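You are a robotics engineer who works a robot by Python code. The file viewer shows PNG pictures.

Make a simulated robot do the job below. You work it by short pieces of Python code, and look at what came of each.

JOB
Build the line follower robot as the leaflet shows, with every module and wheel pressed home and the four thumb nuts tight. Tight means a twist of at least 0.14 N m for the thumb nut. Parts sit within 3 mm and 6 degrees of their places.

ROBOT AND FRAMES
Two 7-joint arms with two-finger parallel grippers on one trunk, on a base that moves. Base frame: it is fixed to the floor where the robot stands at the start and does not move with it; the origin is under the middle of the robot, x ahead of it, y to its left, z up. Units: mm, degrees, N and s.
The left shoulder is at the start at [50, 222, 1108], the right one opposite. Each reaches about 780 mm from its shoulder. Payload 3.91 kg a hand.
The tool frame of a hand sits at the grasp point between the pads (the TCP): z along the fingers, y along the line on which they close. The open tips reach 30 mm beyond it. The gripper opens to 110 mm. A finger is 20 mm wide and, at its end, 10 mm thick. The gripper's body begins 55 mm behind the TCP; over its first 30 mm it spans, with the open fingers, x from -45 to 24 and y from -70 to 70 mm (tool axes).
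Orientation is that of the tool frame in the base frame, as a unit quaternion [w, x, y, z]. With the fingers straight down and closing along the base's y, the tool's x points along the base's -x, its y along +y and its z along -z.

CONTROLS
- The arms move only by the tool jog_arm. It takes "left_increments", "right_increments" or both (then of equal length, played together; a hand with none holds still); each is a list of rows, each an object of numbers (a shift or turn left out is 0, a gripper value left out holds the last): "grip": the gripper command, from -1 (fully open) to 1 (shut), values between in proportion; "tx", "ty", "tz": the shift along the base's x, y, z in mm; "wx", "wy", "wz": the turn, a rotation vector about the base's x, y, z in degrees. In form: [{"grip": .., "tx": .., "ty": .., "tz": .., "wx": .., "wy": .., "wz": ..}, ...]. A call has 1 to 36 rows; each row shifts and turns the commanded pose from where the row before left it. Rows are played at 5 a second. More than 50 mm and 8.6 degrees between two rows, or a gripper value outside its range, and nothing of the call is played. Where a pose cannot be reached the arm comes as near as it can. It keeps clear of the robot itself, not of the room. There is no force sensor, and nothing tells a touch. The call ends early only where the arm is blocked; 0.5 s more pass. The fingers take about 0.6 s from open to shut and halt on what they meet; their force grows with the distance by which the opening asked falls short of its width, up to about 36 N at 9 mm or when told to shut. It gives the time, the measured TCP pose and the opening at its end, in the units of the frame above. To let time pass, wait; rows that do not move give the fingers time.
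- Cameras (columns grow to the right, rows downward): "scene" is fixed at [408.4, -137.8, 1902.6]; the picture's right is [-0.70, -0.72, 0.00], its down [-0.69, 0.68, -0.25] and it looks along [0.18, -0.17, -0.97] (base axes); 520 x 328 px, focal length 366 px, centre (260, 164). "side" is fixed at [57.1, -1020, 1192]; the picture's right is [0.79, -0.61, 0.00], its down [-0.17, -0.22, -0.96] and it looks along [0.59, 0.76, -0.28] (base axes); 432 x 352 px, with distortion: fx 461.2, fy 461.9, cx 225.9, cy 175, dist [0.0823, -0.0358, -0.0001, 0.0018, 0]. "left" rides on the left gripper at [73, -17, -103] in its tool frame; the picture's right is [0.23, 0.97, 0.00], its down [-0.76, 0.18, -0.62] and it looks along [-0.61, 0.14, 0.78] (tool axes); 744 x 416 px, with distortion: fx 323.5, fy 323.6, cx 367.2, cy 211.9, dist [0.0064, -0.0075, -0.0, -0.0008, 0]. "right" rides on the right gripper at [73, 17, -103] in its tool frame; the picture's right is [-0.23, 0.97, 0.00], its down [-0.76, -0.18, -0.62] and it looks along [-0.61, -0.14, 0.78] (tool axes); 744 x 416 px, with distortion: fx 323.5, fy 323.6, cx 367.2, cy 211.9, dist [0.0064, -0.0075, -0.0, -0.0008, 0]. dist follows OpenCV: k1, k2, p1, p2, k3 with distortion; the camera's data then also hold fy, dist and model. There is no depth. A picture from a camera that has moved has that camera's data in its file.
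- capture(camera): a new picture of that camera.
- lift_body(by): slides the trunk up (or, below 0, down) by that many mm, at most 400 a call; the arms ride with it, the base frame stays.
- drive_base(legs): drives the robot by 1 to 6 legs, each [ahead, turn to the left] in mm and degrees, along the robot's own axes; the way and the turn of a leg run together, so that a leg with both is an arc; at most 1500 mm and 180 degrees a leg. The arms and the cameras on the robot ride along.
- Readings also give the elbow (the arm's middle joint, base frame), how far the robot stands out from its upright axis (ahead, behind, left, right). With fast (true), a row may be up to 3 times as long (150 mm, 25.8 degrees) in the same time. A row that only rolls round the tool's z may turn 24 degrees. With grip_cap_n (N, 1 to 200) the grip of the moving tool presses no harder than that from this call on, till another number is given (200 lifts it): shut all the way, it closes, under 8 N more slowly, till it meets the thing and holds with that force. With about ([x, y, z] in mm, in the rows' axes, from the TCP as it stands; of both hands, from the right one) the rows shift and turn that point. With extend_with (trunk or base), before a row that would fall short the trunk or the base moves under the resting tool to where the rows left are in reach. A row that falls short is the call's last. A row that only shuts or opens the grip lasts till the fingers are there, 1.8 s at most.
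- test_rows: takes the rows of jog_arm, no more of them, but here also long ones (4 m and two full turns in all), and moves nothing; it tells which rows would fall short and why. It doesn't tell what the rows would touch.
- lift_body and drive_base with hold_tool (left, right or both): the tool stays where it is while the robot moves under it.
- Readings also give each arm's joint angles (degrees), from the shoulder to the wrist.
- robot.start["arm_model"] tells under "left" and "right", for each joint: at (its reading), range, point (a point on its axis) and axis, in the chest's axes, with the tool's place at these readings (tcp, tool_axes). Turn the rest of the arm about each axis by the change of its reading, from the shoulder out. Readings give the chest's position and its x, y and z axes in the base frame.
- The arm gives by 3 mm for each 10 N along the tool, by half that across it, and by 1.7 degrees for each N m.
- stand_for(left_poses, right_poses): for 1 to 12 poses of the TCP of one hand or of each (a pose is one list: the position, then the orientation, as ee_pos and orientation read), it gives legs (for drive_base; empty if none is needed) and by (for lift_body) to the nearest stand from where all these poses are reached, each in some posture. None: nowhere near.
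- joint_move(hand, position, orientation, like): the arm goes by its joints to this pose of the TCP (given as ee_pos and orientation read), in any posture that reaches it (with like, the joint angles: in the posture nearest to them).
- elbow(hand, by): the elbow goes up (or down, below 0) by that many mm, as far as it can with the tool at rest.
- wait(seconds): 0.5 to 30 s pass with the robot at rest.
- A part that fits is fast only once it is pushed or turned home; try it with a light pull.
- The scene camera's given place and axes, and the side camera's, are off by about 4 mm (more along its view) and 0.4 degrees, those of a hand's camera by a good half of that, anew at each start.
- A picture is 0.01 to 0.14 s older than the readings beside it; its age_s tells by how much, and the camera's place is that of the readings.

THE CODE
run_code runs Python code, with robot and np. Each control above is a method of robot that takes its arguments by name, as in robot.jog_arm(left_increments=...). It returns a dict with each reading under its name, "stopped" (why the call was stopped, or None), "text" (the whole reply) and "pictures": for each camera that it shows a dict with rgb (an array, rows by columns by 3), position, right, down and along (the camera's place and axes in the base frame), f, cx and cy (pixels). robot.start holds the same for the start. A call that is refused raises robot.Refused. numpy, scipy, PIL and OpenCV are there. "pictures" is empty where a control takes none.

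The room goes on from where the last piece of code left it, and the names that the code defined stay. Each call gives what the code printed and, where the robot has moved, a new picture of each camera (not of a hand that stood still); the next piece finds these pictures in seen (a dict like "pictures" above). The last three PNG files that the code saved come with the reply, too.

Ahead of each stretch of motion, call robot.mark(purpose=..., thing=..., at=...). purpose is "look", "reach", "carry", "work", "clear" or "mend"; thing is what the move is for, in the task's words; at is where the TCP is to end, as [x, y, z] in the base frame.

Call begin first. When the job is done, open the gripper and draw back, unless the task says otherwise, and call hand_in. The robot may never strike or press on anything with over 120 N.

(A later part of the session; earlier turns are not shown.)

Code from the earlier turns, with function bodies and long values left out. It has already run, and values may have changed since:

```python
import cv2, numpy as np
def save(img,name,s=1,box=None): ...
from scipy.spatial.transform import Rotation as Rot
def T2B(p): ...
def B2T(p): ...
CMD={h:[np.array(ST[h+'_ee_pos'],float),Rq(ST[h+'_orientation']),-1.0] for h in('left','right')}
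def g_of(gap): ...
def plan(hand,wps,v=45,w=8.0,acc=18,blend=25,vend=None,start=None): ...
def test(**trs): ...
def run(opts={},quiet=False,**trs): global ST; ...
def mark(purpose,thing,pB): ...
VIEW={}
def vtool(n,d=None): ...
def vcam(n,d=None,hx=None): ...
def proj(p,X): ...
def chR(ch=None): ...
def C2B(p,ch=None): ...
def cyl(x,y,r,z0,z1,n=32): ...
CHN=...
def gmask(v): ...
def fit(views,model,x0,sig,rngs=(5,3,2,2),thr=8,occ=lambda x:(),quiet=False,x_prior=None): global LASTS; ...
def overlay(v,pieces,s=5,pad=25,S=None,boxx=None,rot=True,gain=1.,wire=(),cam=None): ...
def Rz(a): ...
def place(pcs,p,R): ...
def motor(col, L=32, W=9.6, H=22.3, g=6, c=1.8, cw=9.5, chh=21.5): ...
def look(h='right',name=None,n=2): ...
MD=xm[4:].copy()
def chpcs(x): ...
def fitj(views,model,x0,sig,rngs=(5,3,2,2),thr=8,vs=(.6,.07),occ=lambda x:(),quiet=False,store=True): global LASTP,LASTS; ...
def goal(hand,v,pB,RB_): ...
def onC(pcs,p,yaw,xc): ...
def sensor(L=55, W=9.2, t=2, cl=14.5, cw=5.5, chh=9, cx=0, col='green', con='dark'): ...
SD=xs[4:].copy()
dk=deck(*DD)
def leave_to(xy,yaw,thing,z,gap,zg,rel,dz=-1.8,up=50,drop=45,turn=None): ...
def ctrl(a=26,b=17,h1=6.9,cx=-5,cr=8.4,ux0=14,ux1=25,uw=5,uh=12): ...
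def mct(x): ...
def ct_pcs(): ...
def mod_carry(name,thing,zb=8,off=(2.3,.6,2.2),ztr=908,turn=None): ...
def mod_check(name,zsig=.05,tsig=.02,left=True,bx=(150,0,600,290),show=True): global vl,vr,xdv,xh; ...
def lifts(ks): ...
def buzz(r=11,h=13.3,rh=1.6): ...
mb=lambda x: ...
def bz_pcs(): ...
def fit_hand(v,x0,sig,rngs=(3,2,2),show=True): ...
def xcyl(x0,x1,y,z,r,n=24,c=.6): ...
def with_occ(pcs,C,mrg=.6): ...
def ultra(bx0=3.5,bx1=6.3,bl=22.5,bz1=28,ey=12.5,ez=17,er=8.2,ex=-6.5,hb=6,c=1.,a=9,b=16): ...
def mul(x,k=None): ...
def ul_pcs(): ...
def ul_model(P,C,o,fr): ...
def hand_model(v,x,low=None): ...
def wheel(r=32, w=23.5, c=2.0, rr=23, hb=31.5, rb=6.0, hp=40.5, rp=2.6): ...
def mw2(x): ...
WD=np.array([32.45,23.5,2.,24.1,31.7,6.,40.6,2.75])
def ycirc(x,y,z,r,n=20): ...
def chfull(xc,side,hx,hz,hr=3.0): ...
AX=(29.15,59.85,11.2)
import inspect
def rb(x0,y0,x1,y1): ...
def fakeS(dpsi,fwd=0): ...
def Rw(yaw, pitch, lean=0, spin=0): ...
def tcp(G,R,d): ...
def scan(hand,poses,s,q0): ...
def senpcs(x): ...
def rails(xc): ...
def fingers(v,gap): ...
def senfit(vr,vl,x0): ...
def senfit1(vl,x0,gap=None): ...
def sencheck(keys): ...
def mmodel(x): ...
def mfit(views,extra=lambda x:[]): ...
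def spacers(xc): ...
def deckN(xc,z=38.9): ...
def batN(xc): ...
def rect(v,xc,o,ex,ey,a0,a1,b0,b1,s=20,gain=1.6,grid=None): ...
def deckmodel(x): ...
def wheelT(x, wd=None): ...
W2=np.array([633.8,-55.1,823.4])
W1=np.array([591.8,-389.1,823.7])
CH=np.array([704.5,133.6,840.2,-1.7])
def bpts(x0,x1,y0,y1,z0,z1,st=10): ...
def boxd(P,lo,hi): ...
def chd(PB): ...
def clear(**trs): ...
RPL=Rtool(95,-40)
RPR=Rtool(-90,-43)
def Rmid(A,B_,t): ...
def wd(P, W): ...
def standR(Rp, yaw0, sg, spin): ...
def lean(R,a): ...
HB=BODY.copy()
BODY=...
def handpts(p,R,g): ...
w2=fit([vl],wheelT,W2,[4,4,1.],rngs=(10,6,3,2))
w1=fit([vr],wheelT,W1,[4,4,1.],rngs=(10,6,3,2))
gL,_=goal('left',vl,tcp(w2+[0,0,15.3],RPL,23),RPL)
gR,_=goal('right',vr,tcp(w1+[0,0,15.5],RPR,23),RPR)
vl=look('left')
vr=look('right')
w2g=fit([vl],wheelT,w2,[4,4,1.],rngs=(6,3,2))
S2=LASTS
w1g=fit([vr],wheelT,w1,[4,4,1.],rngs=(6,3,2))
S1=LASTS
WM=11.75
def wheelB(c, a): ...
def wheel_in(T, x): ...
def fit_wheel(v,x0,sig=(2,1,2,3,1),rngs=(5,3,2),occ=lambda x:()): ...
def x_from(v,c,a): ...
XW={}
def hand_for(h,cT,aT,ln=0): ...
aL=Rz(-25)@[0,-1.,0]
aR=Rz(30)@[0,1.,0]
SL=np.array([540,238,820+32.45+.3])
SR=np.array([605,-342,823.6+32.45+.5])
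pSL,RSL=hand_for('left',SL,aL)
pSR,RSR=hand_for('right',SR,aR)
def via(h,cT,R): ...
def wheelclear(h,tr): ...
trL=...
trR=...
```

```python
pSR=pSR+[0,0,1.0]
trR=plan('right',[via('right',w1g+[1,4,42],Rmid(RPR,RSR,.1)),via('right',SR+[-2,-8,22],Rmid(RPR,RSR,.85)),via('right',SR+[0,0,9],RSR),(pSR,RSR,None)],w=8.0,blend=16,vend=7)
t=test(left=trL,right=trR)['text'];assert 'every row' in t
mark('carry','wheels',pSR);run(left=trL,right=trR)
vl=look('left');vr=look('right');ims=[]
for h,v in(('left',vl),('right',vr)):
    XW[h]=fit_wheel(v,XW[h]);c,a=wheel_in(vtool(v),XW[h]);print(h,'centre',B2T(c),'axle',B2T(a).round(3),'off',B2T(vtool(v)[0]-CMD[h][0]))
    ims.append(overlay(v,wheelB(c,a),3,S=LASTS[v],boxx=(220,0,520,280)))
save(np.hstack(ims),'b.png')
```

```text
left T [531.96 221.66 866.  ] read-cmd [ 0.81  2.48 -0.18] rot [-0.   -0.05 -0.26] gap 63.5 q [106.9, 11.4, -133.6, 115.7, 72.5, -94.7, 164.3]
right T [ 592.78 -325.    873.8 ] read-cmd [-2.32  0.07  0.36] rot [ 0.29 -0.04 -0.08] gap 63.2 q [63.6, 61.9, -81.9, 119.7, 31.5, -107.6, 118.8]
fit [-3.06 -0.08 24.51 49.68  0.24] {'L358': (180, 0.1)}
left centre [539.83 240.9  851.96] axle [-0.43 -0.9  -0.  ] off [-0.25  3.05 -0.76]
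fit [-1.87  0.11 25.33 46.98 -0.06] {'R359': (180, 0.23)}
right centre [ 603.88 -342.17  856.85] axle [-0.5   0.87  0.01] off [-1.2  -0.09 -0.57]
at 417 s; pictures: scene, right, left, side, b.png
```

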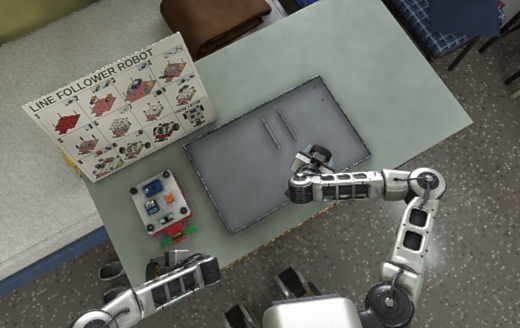

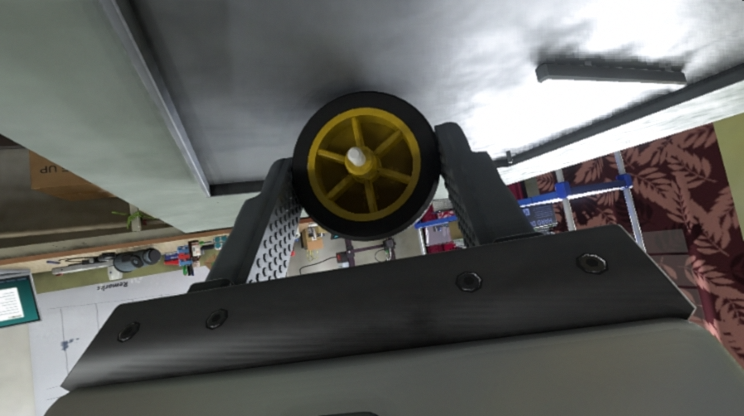

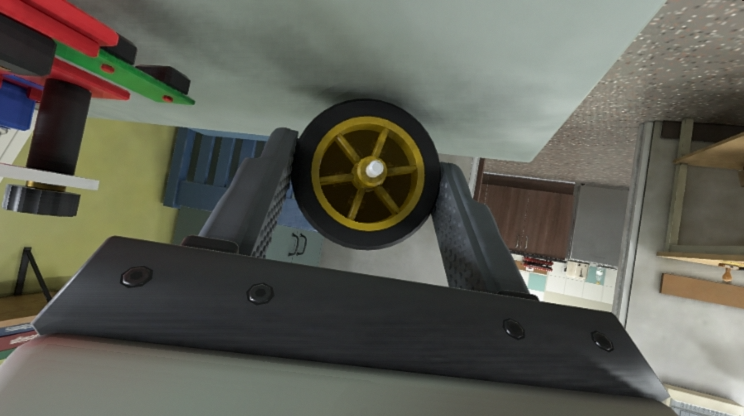

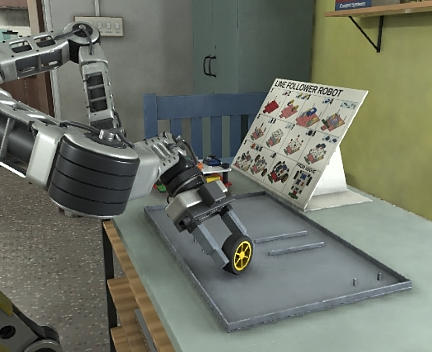

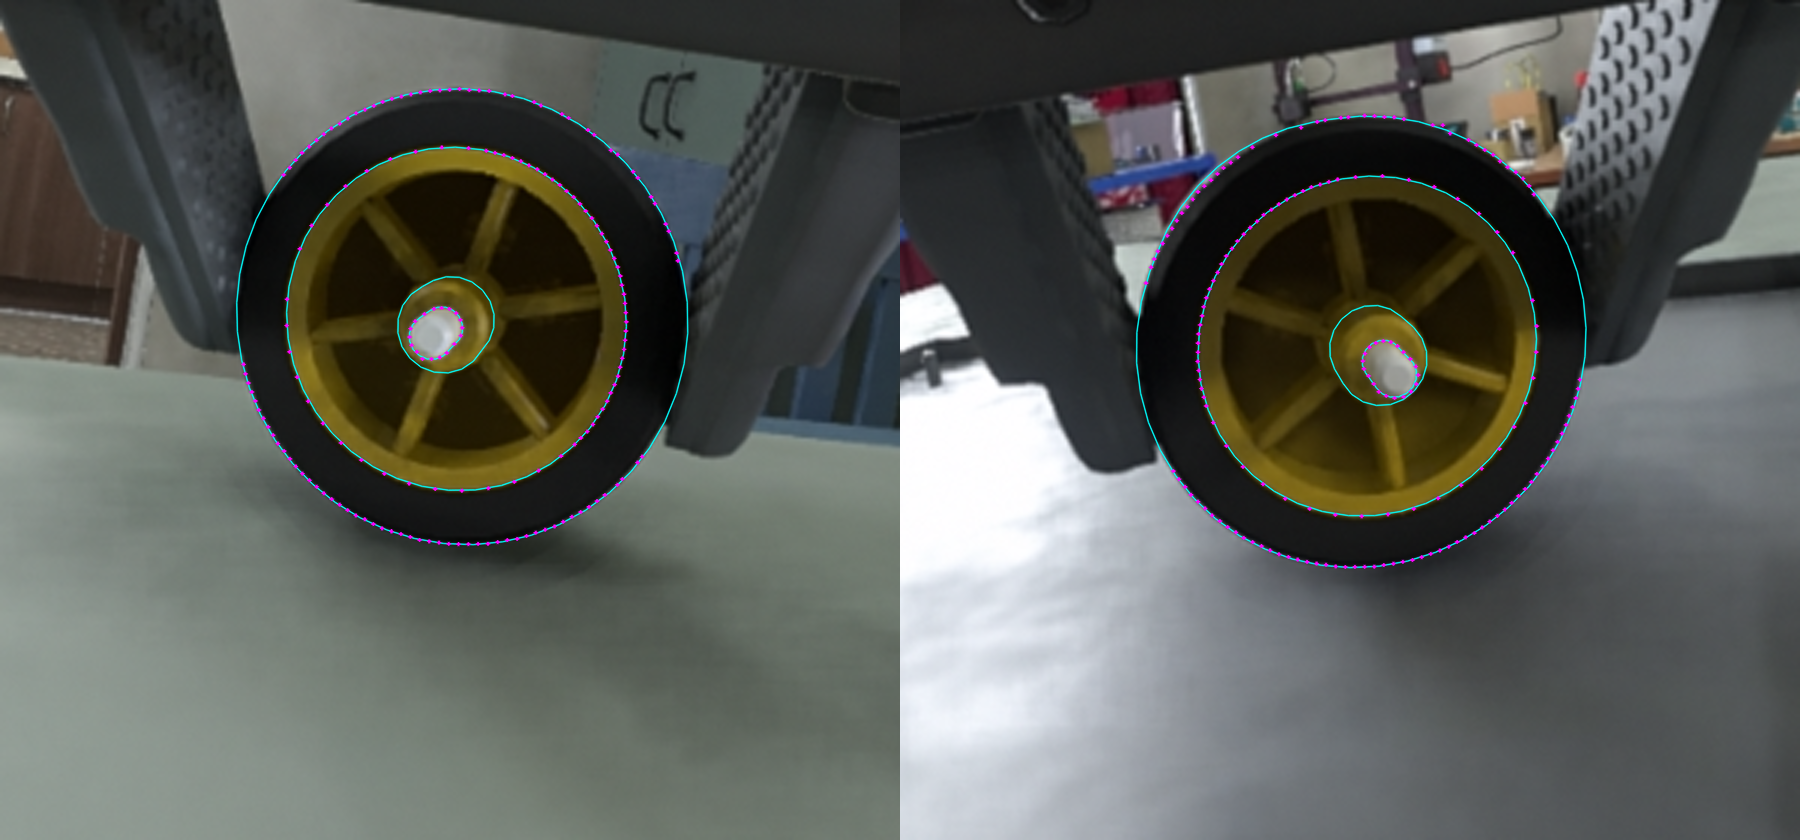

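```python
XF=np.array([1.7,0,23.,-34.,0]);LN=8
def pose_for(x,cB,aB,ln):
    c,a=wheel_in((np.zeros(3),np.eye(3)),x);y=np.array([0,1.,0]);y=y-a*(a@y);y/=np.linalg.norm(y)
    A=aB/np.linalg.norm(aB);Y=np.cross(A,[0,0,1.]);Y/=np.linalg.norm(Y)
    R=np.c_[A,Y,np.cross(A,Y)]@np.c_[a,y,np.cross(a,y)].T
    R=Rot.from_rotvec(A*np.sign(B2T(A)[1])*-ln,degrees=True).as_matrix()@R
    return cB-R@c,R
TR={};WS={}
for h,v,dz in(('left',vl,-.4),('right',vr,-1.0)):
    c,a=wheel_in(vtool(v),XW[h]);a[2]=0;c=c+[0,0,dz];WS[h]=(c,a/np.linalg.norm(a));off=vtool(v)[0]-CMD[h][0]
    p0,R0,_=CMD[h];p0=p0+[0,0,dz];pf,Rf=pose_for(XF,c,a,LN)
    tr=[(p0,R0,1.0),(p0,R0,g_of(77)),(p0,R0,g_of(77))];wps=[]
    for t in np.linspace(0,1,9)[1:]:
        R=Rmid(R0,Rf,t);wps.append((c-R@(XW[h][:3]*(1-t)+XF[:3]*t)-off*(1-.3*t),R,g_of(77)))
    TR[h]=tr+plan(h,wps,w=8.4,blend=0,start=tr[-1]);print(h,B2T(Rf.T).round(2))
clear(**TR);t=test(**TR)['text'];print(t);assert 'every row' in t
mark('reach','wheels',TR['right'][-1][0]);run(**TR)
vl=look('left');vr=look('right');ims=[]
for h,v in(('left',vl),('right',vr)):
    XW[h]=fit_wheel(v,x_from(v,*WS[h]),sig=(3,4,3,3,4),rngs=(12,8,5,3,2));c,a=wheel_in(vtool(v),XW[h]);print(h,'centre',B2T(c),'axle',B2T(a).round(3),'off',B2T(vtool(v)[0]-CMD[h][0]))
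    ims.append(overlay(v,wheelB(c,a),3,S=LASTS[v],boxx=(220,0,520,280)))
save(np.hstack(ims),'b.png')
```

```text
left [[-0.43 -0.71  0.55]
 [-0.89  0.43 -0.14]
 [-0.14 -0.55 -0.82]]
right [[-0.48  0.68  0.55]
 [ 0.86  0.5   0.14]
 [-0.18  0.54 -0.82]]
16 rows {'left finger z': (833.1, 15), 'left body z': (845.5, 0), 'left finger-chassis': (10.9, 1), 'left body-chassis': (33.4, 0), 'left leaflet': (229.3, 15), 'right finger z': (837.3, 15), 'right body z': (859.1, 0), 'right finger-chassis': (331.8, 1), 'right body-chassis': (249.6, 2), 'right leaflet': (152.9, 15), 'hands': (148.2, 2)}
every row is in reach
left T [544.96 255.26 869.1 ] read-cmd [ 1.06  2.53 -0.93] rot [-0.29 -0.09 -0.25] gap 77.3 q [89.3, 60.0, -104.7, 97.0, 123.9, -66.6, 82.3]
right T [ 607.09 -355.47  873.2 ] read-cmd [-2.58  0.25 -1.  ] rot [-0.05 -0.38 -0.12] gap 77.5 q [60.0, 67.1, -61.9, 70.4, 113.2, -94.3, 62.8]
fit [  3.68   3.25  23.39 -34.86  -0.39] {'L360': (118, 0.12)}
left centre [536.29 241.13 851.77] axle [-0.43 -0.9  -0.01] off [ 0.16  2.66 -0.7 ]
fit [  3.41   1.83  23.14 -34.21   0.1 ] {'R361': (119, 0.1)}
right centre [ 603.75 -339.98  856.37] axle [-0.5   0.87 -0.01] off [-1.79 -0.02 -0.96]
at 421 s; pictures: scene, right, left, side, b.png
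```

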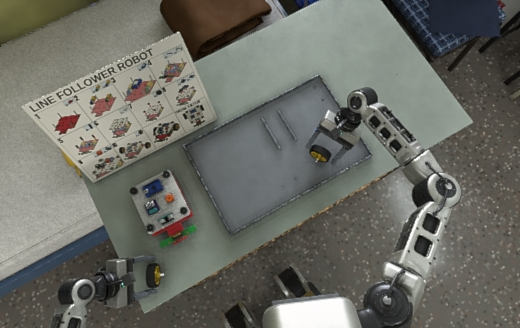

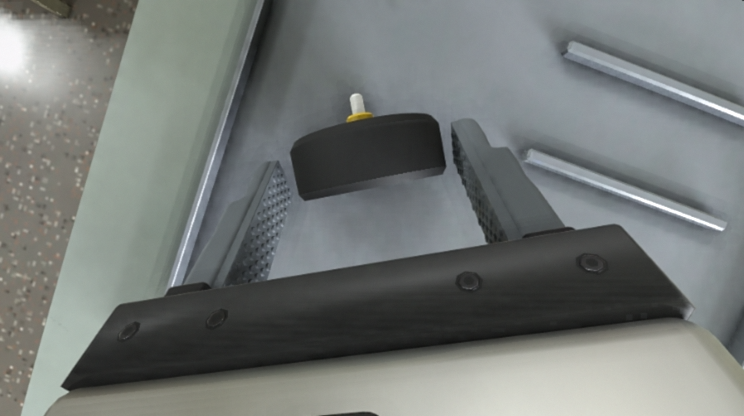

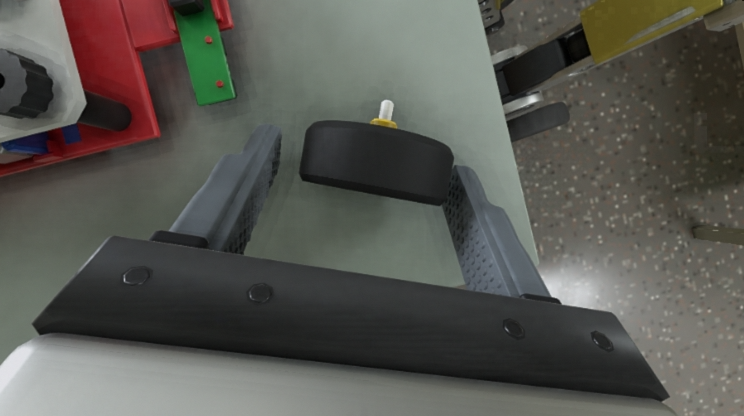

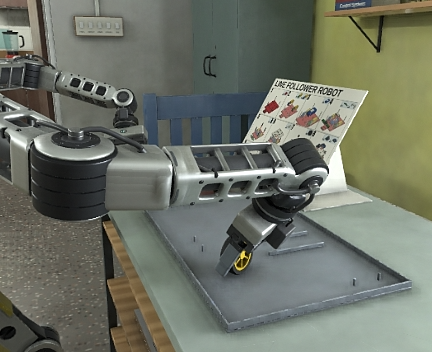

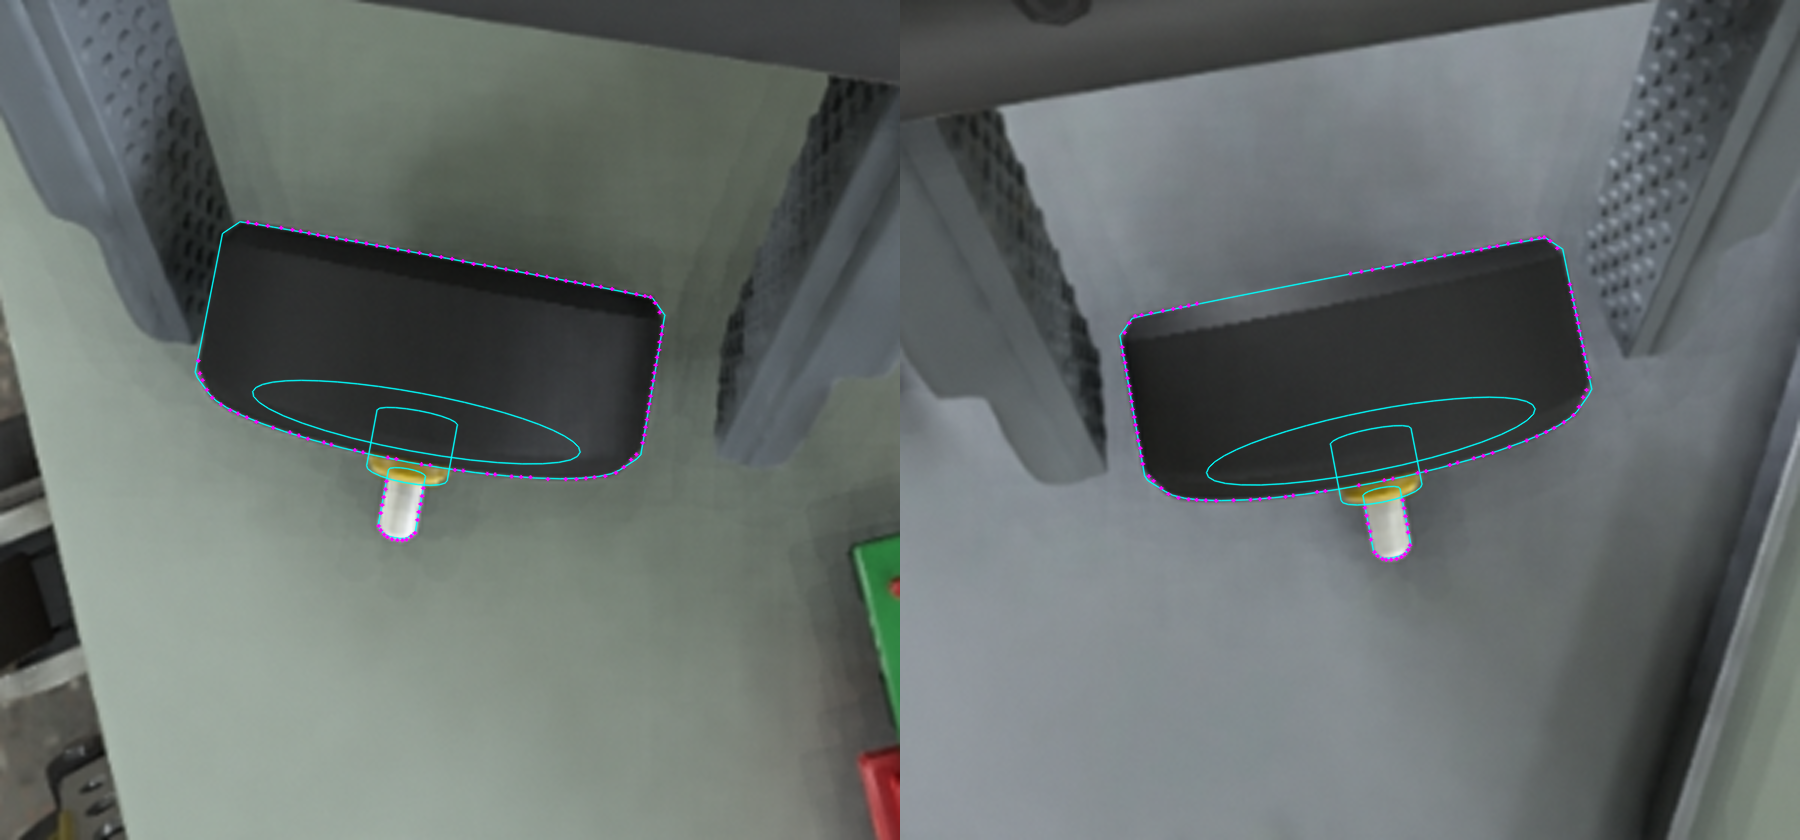

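```python
vl=look('left');XW['left']=fit_wheel(vl,XW['left'],sig=(3,4,3,3,4),rngs=(8,5,3,2))
TR={}
for h in('left','right'):
    p,R,g=CMD[h];d=R@(XW[h][:3]-XF[:3]);TR[h]=[(p+d,R,g_of(73)),(p+d,R,1.0)]
mark('reach','wheels',TR['right'][-1][0]);run(**TR)
vl=look('left');vr=look('right');ims=[]
for h,v in(('left',vl),('right',vr)):
    XW[h]=fit_wheel(v,XF,sig=(3,1,3,2,1),rngs=(8,5,3,2));c,a=wheel_in(vtool(v),XW[h]);print(h,'centre',B2T(c),'axle',B2T(a).round(3),'off',B2T(vtool(v)[0]-CMD[h][0]))
    ims.append(overlay(v,wheelB(c,a),3,S=LASTS[v],boxx=(220,0,520,280)))
save(np.hstack(ims),'b.png');vL0,vR0=vl,vr
```

```text
fit [  3.68   3.25  23.39 -34.86  -0.39] {'L362': (118, 0.12)}
left T [540.48 255.01 870.  ] read-cmd [ 0.39  2.53 -0.35] rot [-0.22 -0.18 -0.23] gap 63.4 q [89.3, 60.7, -104.8, 98.1, 123.5, -66.4, 82.7]
right T [ 608.86 -353.97  874.4 ] read-cmd [-1.52 -0.39 -0.89] rot [-0.11 -0.24 -0.08] gap 63.2 q [60.2, 66.9, -61.8, 70.7, 113.0, -94.2, 63.4]
fit [  3.43  -0.33  22.03 -34.49  -0.36] {'L363': (87, 0.1)}
left centre [535.9  240.79 853.64] axle [-0.43 -0.9  -0.01] off [ 0.04  3.15 -0.62]
fit [  3.44   0.24  22.6  -34.08   0.  ] {'R364': (88, 0.09)}
right centre [ 603.07 -339.21  857.52] axle [-0.5   0.87 -0.01] off [-1.89 -0.31 -1.1 ]
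at 422 s; pictures: scene, right, left, side, b.png
```

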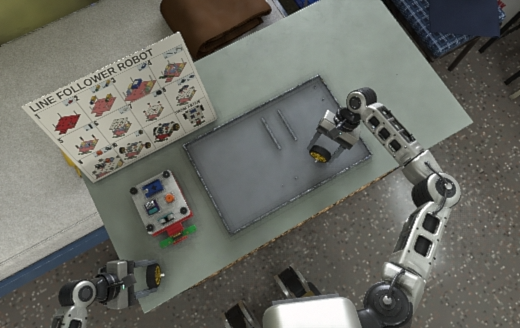

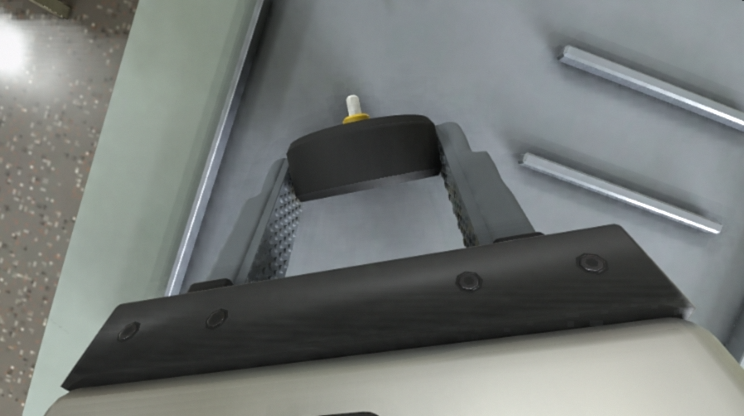

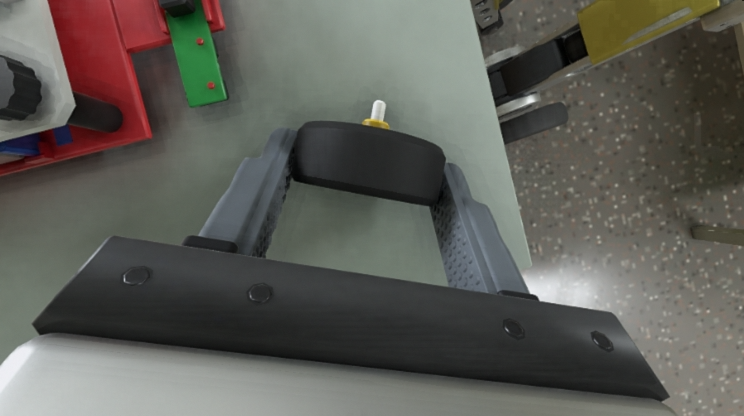

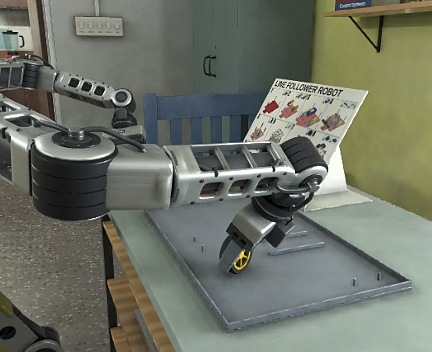

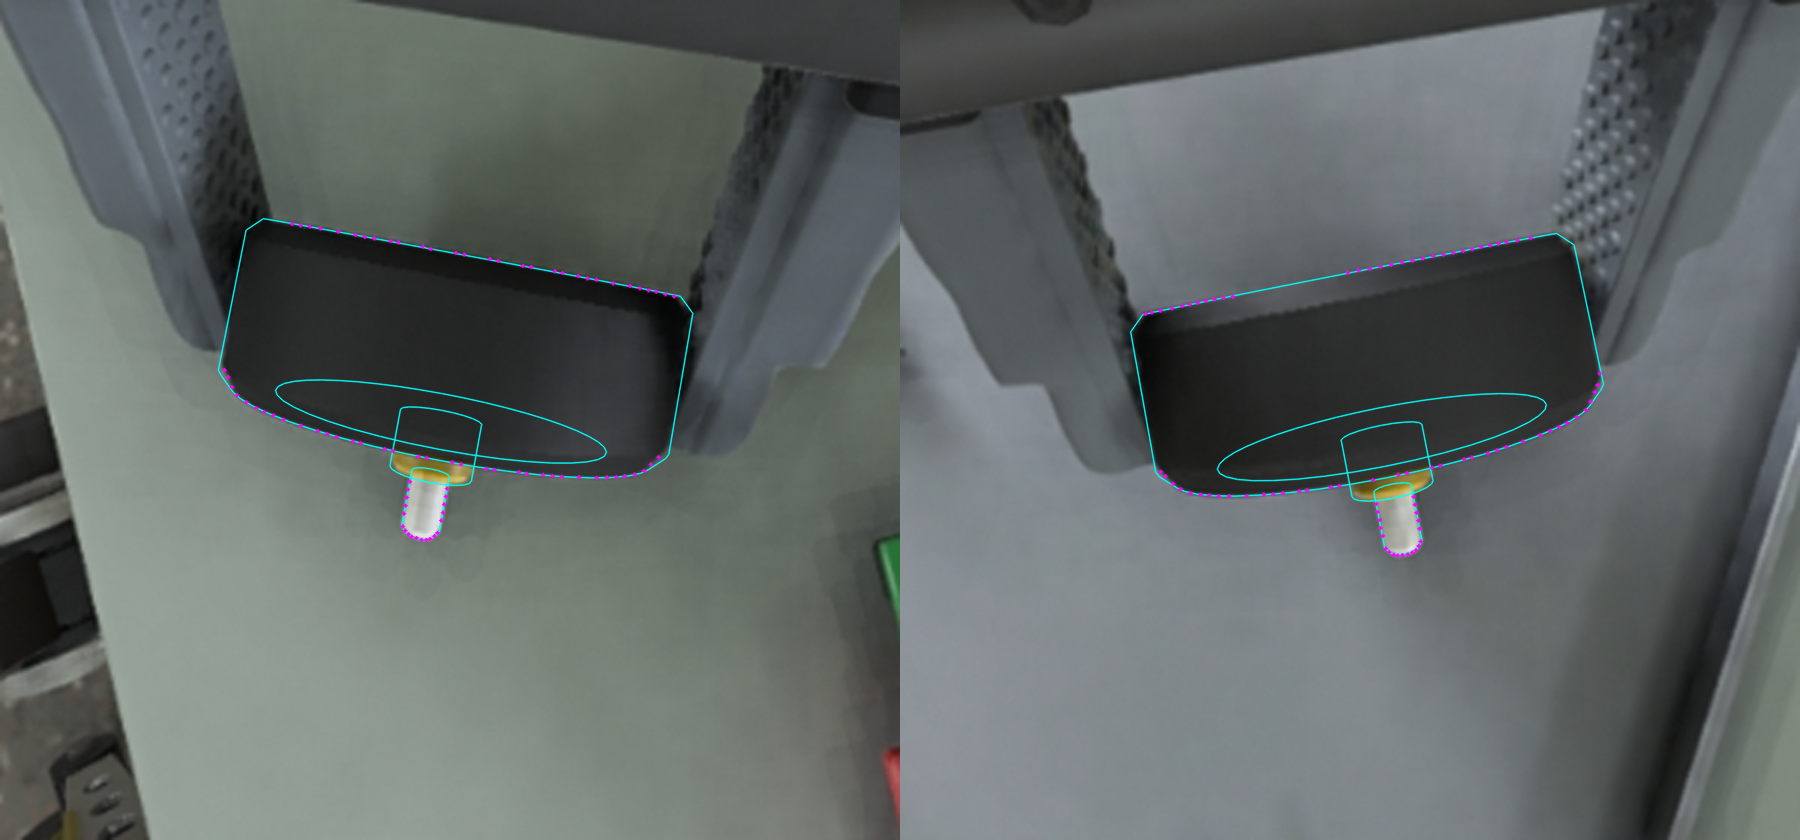

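```python
gmask0=gmask
def gmask_thin(v):
    V=VIEW[v];H,W=V['rgb'].shape[:2];m=np.zeros((H,W),np.uint8);cv2.fillPoly(m,[np.array(BODY[V['h']],np.int32)],1);return m
def fit_wheel2(v,x0,sig=(3,2,3,.3,1),thr=3):
    global gmask
    gmask=gmask_thin
    try: x=fit([v],lambda x:with_occ(wheelB(*wheel_in(vtool(v),x)),vcam(v)['position'],-.3),x0,sig,rngs=(3,2,1.5),thr=thr)
    finally: gmask=gmask0
    return x
ims=[]
for v,x0 in(('L362',[3.68,3.25,23.39,-34.4,-.3]),(vL0,[3.4,-.3,22.8,-34.4,-.3]),('R361',[3.41,1.83,23.14,-34.1,0]),(vR0,[3.4,.2,22.8,-34.1,0])):
    x=fit_wheel2(v,np.array(x0));c,a=wheel_in(vtool(v),x);print(B2T(c));ims.append(overlay(v,[],5,S=LASTS[v],boxx=(275,85,465,215),gain=1.7))
    if v in(vL0,vR0): XW[VIEW[v]['h']]=x
save(np.vstack([np.hstack(ims[:2]),np.hstack(ims[2:])]),'b.png')
```

```text
fit [  3.58   3.24  23.59 -34.91  -0.38] {'L362': (130, 0.12)}
[536.32 241.09 851.56]
fit [  3.4   -0.38  22.13 -34.42  -0.32] {'L363': (108, 0.16)}
[535.94 240.73 853.55]
fit [  3.4    1.84  23.15 -34.21   0.09] {'R361': (128, 0.1)}
[ 603.76 -339.98  856.35]
fit [  3.24   0.17  22.99 -34.2   -0.01] {'R364': (118, 0.12)}
[ 603.04 -339.18  857.09]
at 422 s; pictures: b.png
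```

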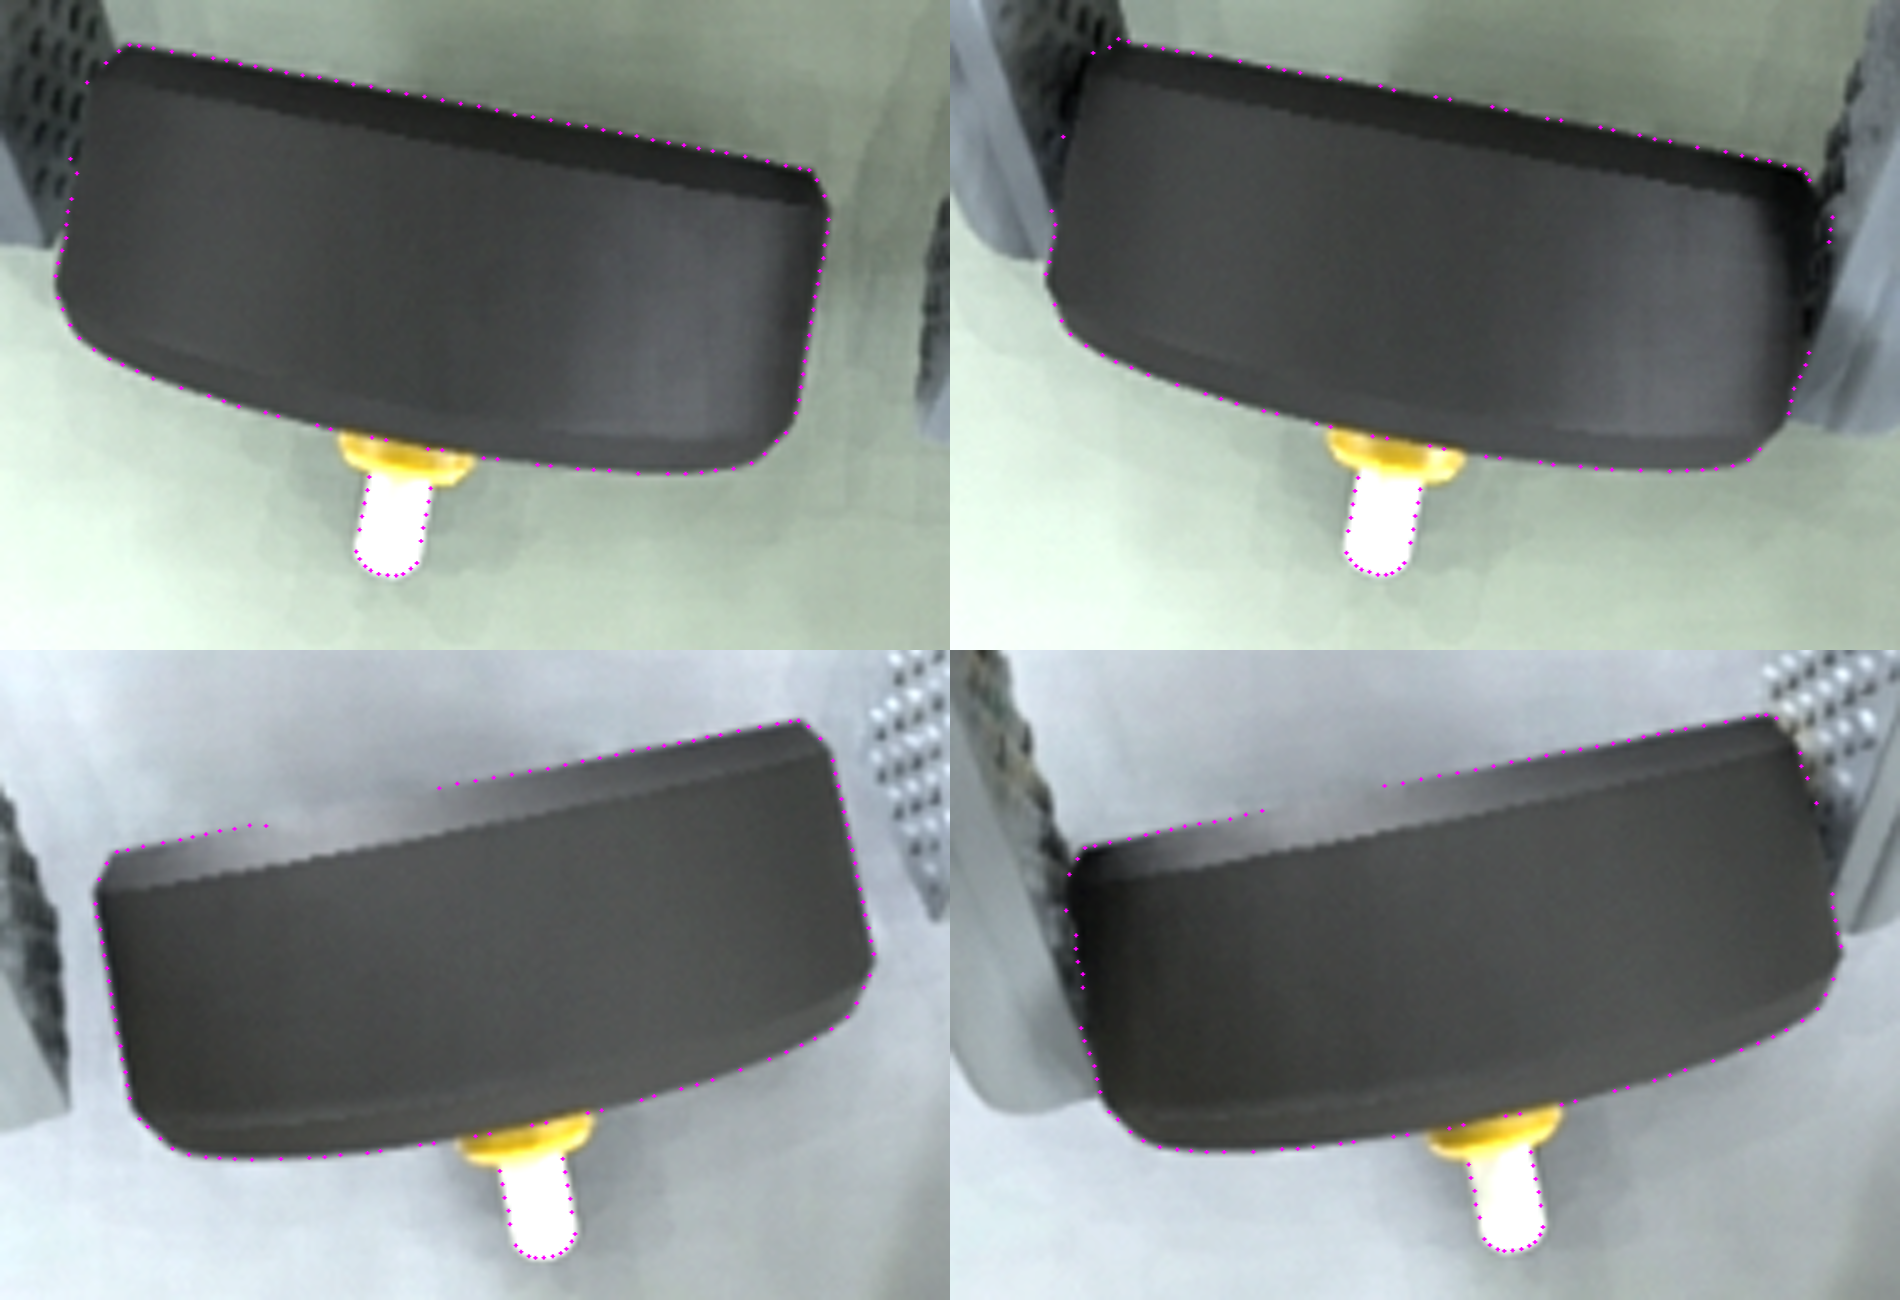

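```python
XW['left'][3]=-34.2;XW['right'][3]=-33.8
SG={'left':1,'right':-1};TIP=40.6-WM
def mount_pose(h,gap,dz=0,dx=0,xc=None,ln=LN):
    """tool pose with the pin's tip `gap` before the motor's face"""
    ch=CH if xc is None else xc[:4];sg=SG[h]
    return pose_for(XW[h],C2B((AX[0]+dx,sg*(59.85+gap+TIP),AX[2]+dz),ch),chR(ch)@[0,-sg,0.],ln)
print(AX)
OFF={'left':T2B((.3,2.6,-.6)),'right':T2B((-1.5,-.4,-1.))}
pL,RL=mount_pose('left',12,2.5);pR,RR=mount_pose('right',12,2.5);pL=pL-OFF['left'];pR=pR-OFF['right']
RL0=CMD['left'][1];RR0=CMD['right'][1]
trL=plan('left',[via('left',(545,243,868),Rmid(RL0,RL,.08)),via('left',(700,244,868),Rmid(RL0,RL,.95)),(pL+T2B((-4,6,6)),RL,None),(pL,RL,None)],v=32,blend=20,vend=10)
trR=plan('right',[via('right',(607,-330,884),Rmid(RR0,RR,.05)),via('right',(722,0,888),Rmid(RR0,RR,.95)),(pR+T2B((0,-2,20)),RR,None),(pR,RR,None)],v=48,blend=16,vend=10)
clear(left=trL,right=trR);wheelclear('left',trL);wheelclear('right',trR);print([B2T(wheel_in(t[:2],XW['right'])[0])[1].round() for t in trR])
t=test(left=trL,right=trR)['text'];print(len(trL),len(trR),t)
# the press pose too
tl=trL+[(*mount_pose('left',-15),1.)];trr=trR+[(*mount_pose('right',-15),1.)];print(test(left=tl,right=trr)['text']);clear(left=[(*mount_pose('left',-8.9),g_of(64))],right=[(*mount_pose('right',-8.9),g_of(64))])
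```

```text
(29.15, 59.85, 11.2)
13 rows {'left finger z': (839.2, 12), 'left body z': (886.2, 12), 'left finger-chassis': (25.0, 12), 'left body-chassis': (68.4, 8), 'left leaflet': (64.2, 12), 'right finger z': (840.4, 12), 'right body z': (887.9, 12), 'right finger-chassis': (27.5, 12), 'right body-chassis': (70.4, 12), 'right leaflet': (72.6, 12), 'hands': (161.4, 12)}
left wheel low [831, 836, 836, 836, 836, 835, 831, 826, 822] to chassis [32, 30, 25, 16, 17, 17, 14, 10, 6]
right wheel low [837, 852, 852, 853, 853, 854, 854, 855, 855, 852, 842, 829, 822] to chassis [382, 361, 317, 274, 231, 188, 145, 102, 65, 35, 15, 9, 8]
[np.float64(-335.0), np.float64(-314.0), np.float64(-272.0), np.float64(-229.0), np.float64(-187.0), np.float64(-145.0), np.float64(-103.0), np.float64(-61.0), np.float64(-23.0), np.float64(7.0), np.float64(26.0), np.float64(32.0), np.float64(32.0)]
9 13 every row is in reach
every row is in reach
1 rows {'left finger z': (831.6, 0), 'left body z': (883.1, 0), 'left finger-chassis': (6.5, 0), 'left body-chassis': (50.6, 0), 'left leaflet': (64.5, 0), 'right finger z': (832.5, 0), 'right body z': (884.4, 0), 'right finger-chassis': (7.1, 0), 'right body-chassis': (50.6, 0), 'right leaflet': (73.5, 0), 'hands': (122.7, 0)}
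at 422 s; pictures: scene, side
```

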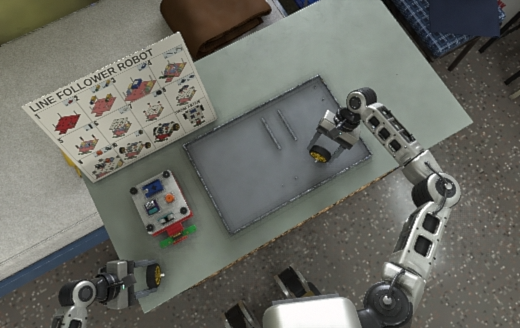

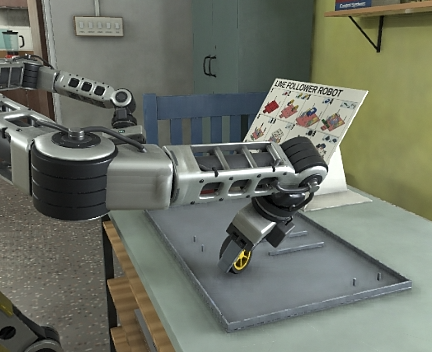

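```python
mark('carry','wheels',pR);run(left=trL,right=trR)
vl=look('left');vr=look('right')
save(np.vstack([np.hstack([overlay(v,[],2,boxx=(150,0,600,290)) for v in(vl,vr)])]),'b.png')
```

```text
left T [734.78 248.92 871.1 ] read-cmd [0.58 2.81 0.41] rot [-0.1  -0.22 -0.14] gap 63.4 q [84.9, 30.4, -99.5, 45.7, 130.7, -68.8, 85.6]
right T [728.88  17.65 872.  ] read-cmd [-0.24  0.57 -0.01] rot [-0.26 -0.35  0.16] gap 63.2 q [70.8, 22.3, -72.1, 67.3, 88.3, -62.9, 131.0]
at 425 s; pictures: scene, right, left, side, b.png
```

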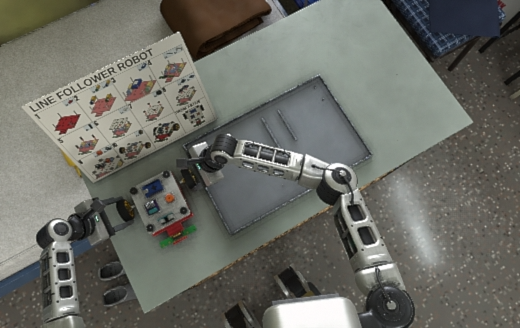

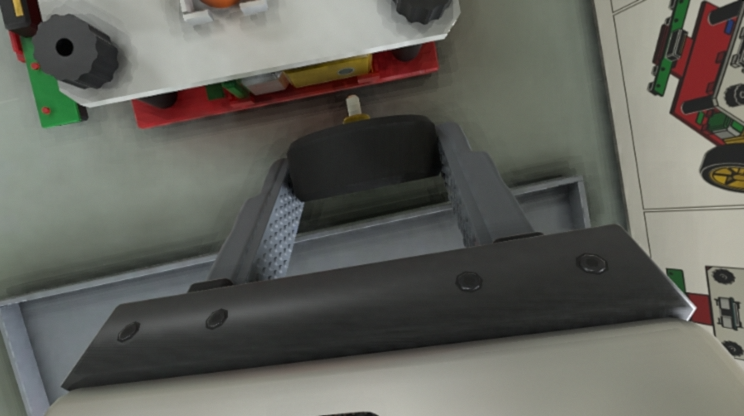

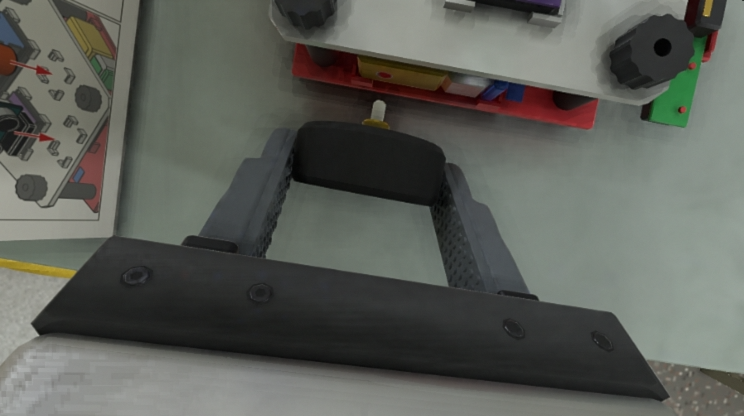

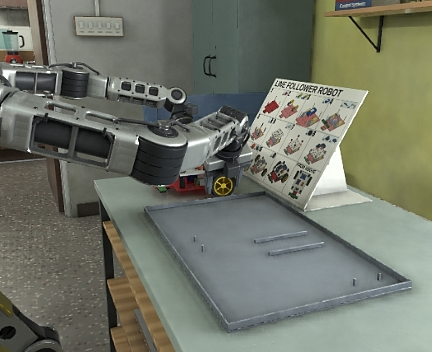

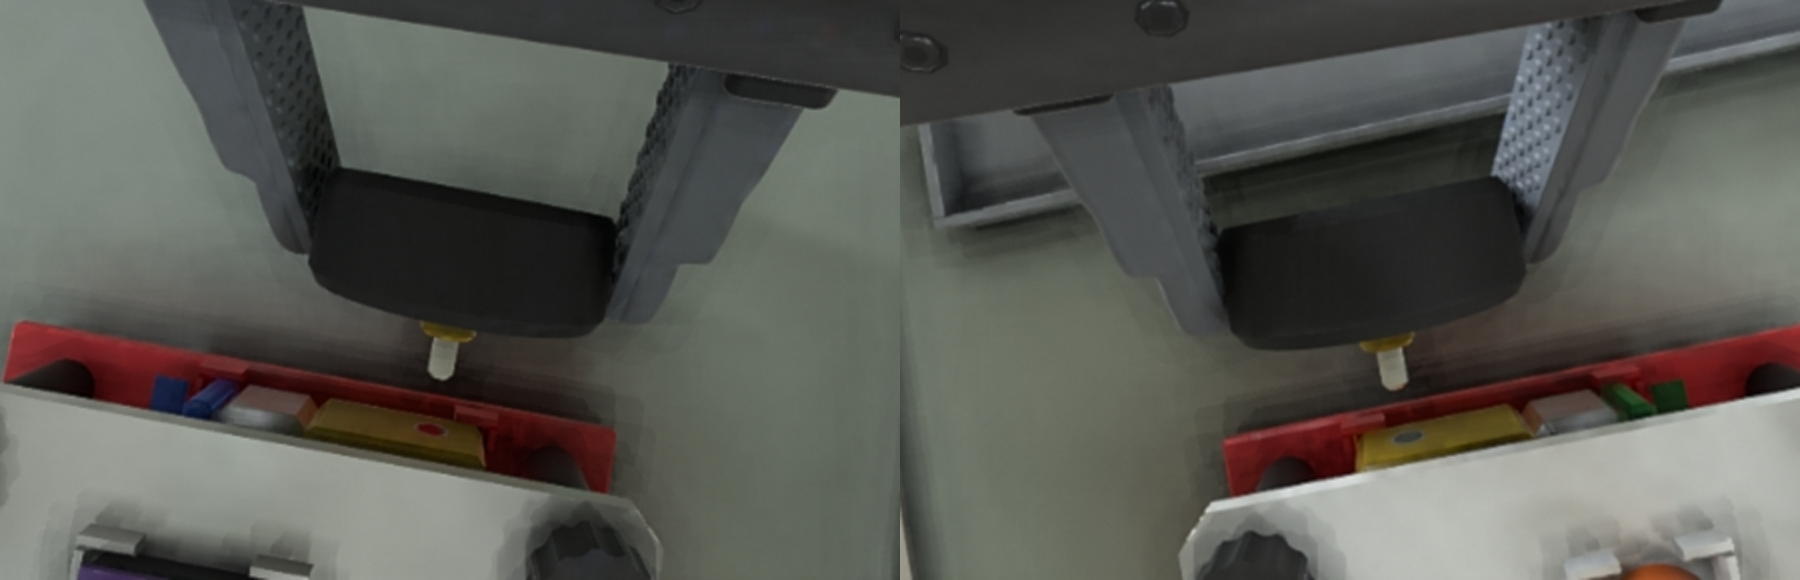

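```python
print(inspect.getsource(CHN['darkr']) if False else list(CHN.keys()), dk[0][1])
def nutsC(xc): return onC([(cyl(px,py,10.6,40.5,51,24),None) for px in(-57,59.1) for py in(-50.2,50.2)],(0,0,0),0,xc)
def sidemodel(xc,h,dd=(0,0)):
    sg=SG[h]
    return chpcs(xc)[:1]+onC(dk[:1],(1.05+dd[0],-.4+dd[1],38.9),0,xc)+onC(motor(None,*MD),(9,50*sg,1.2),0,xc)[:1]+onC(sensor(*SD,col='green',con=None),(-105.7,0,.6),0,xc)[:1]+spacers(xc)+nutsC(xc)
def Rfull(xc): return chR(xc[:4])@Rot.from_rotvec([xc[4],xc[5],0],degrees=True).as_matrix()
XC={'left':np.r_[CH,0,0],'right':np.r_[CH,0,0]}
def side_fit(v,tsig=.15,rngs=(6,4,2,2),refit=True):
    h=VIEW[v]['h'];sg=SG[h]
    if refit: XW[h]=fit_wheel2(v,XW[h],sig=(1,1,.25,.3,.5),thr=4)
    W=wheelB(*wheel_in(vtool(v),XW[h]))
    XC[h]=fit([v],lambda x:with_occ(sidemodel(x,h),vcam(v)['position'],.2),XC[h],[3,3,1.5,1.5,tsig,tsig],rngs=rngs,thr=6,occ=lambda x:[p[0] for p in W],x_prior=np.r_[XC[h][:2],840.2,XC[h][3],0,0])
    xc=XC[h];c,a=wheel_in(vtool(v),XW[h]);Rc=Rfull(xc);tip=(c+TIP*a-T2B(xc[:3]))@Rc;aC=a@Rc
    print(h,'tip-hole x %.2f gap %.2f z %.2f'%(tip[0]-AX[0],tip[1]*sg-59.85,tip[2]-AX[2]),'axle yaw %.2f pitch %.2f'%(np.degrees(aC[0]*sg),np.degrees(aC[2])),'centre z %.2f'%c[2],'off',B2T(vtool(v)[0]-CMD[h][0]).round(2))
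    hole=ycirc(AX[0],59.85*sg,AX[2],3.25)@Rc.T+T2B(xc[:3])
    return tip,aC,overlay(v,sidemodel(xc,h)[:4]+W,3,S=LASTS[v],boxx=(120,0,720,210) if h=='left' else (20,0,620,210),wire=[hole],gain=1.3),hole
ims=[];zs=[]
for v in(vl,vr):
    tip,aC,im,hole=side_fit(v);ims.append(im);u,w=proj(vcam(v),hole.mean(0)).round().astype(int);zs.append(overlay(v,[],12,boxx=(u-35,w-20,u+35,w+50),wire=[hole],gain=1.7))
save(np.vstack(ims),'a.png');save(np.hstack(zs),'b.png')
```

```text
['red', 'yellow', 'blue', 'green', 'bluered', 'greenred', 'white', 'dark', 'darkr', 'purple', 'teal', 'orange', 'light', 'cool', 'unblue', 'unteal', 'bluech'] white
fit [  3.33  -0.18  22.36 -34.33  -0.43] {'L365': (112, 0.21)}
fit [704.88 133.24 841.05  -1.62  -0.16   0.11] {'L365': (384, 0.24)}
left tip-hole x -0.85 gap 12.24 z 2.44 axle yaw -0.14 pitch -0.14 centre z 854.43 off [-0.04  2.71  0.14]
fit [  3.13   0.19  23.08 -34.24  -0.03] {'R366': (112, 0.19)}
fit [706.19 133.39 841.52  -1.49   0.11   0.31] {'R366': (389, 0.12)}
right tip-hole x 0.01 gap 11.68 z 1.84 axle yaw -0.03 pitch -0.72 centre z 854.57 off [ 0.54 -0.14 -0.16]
at 425 s; pictures: a.png, b.png
```

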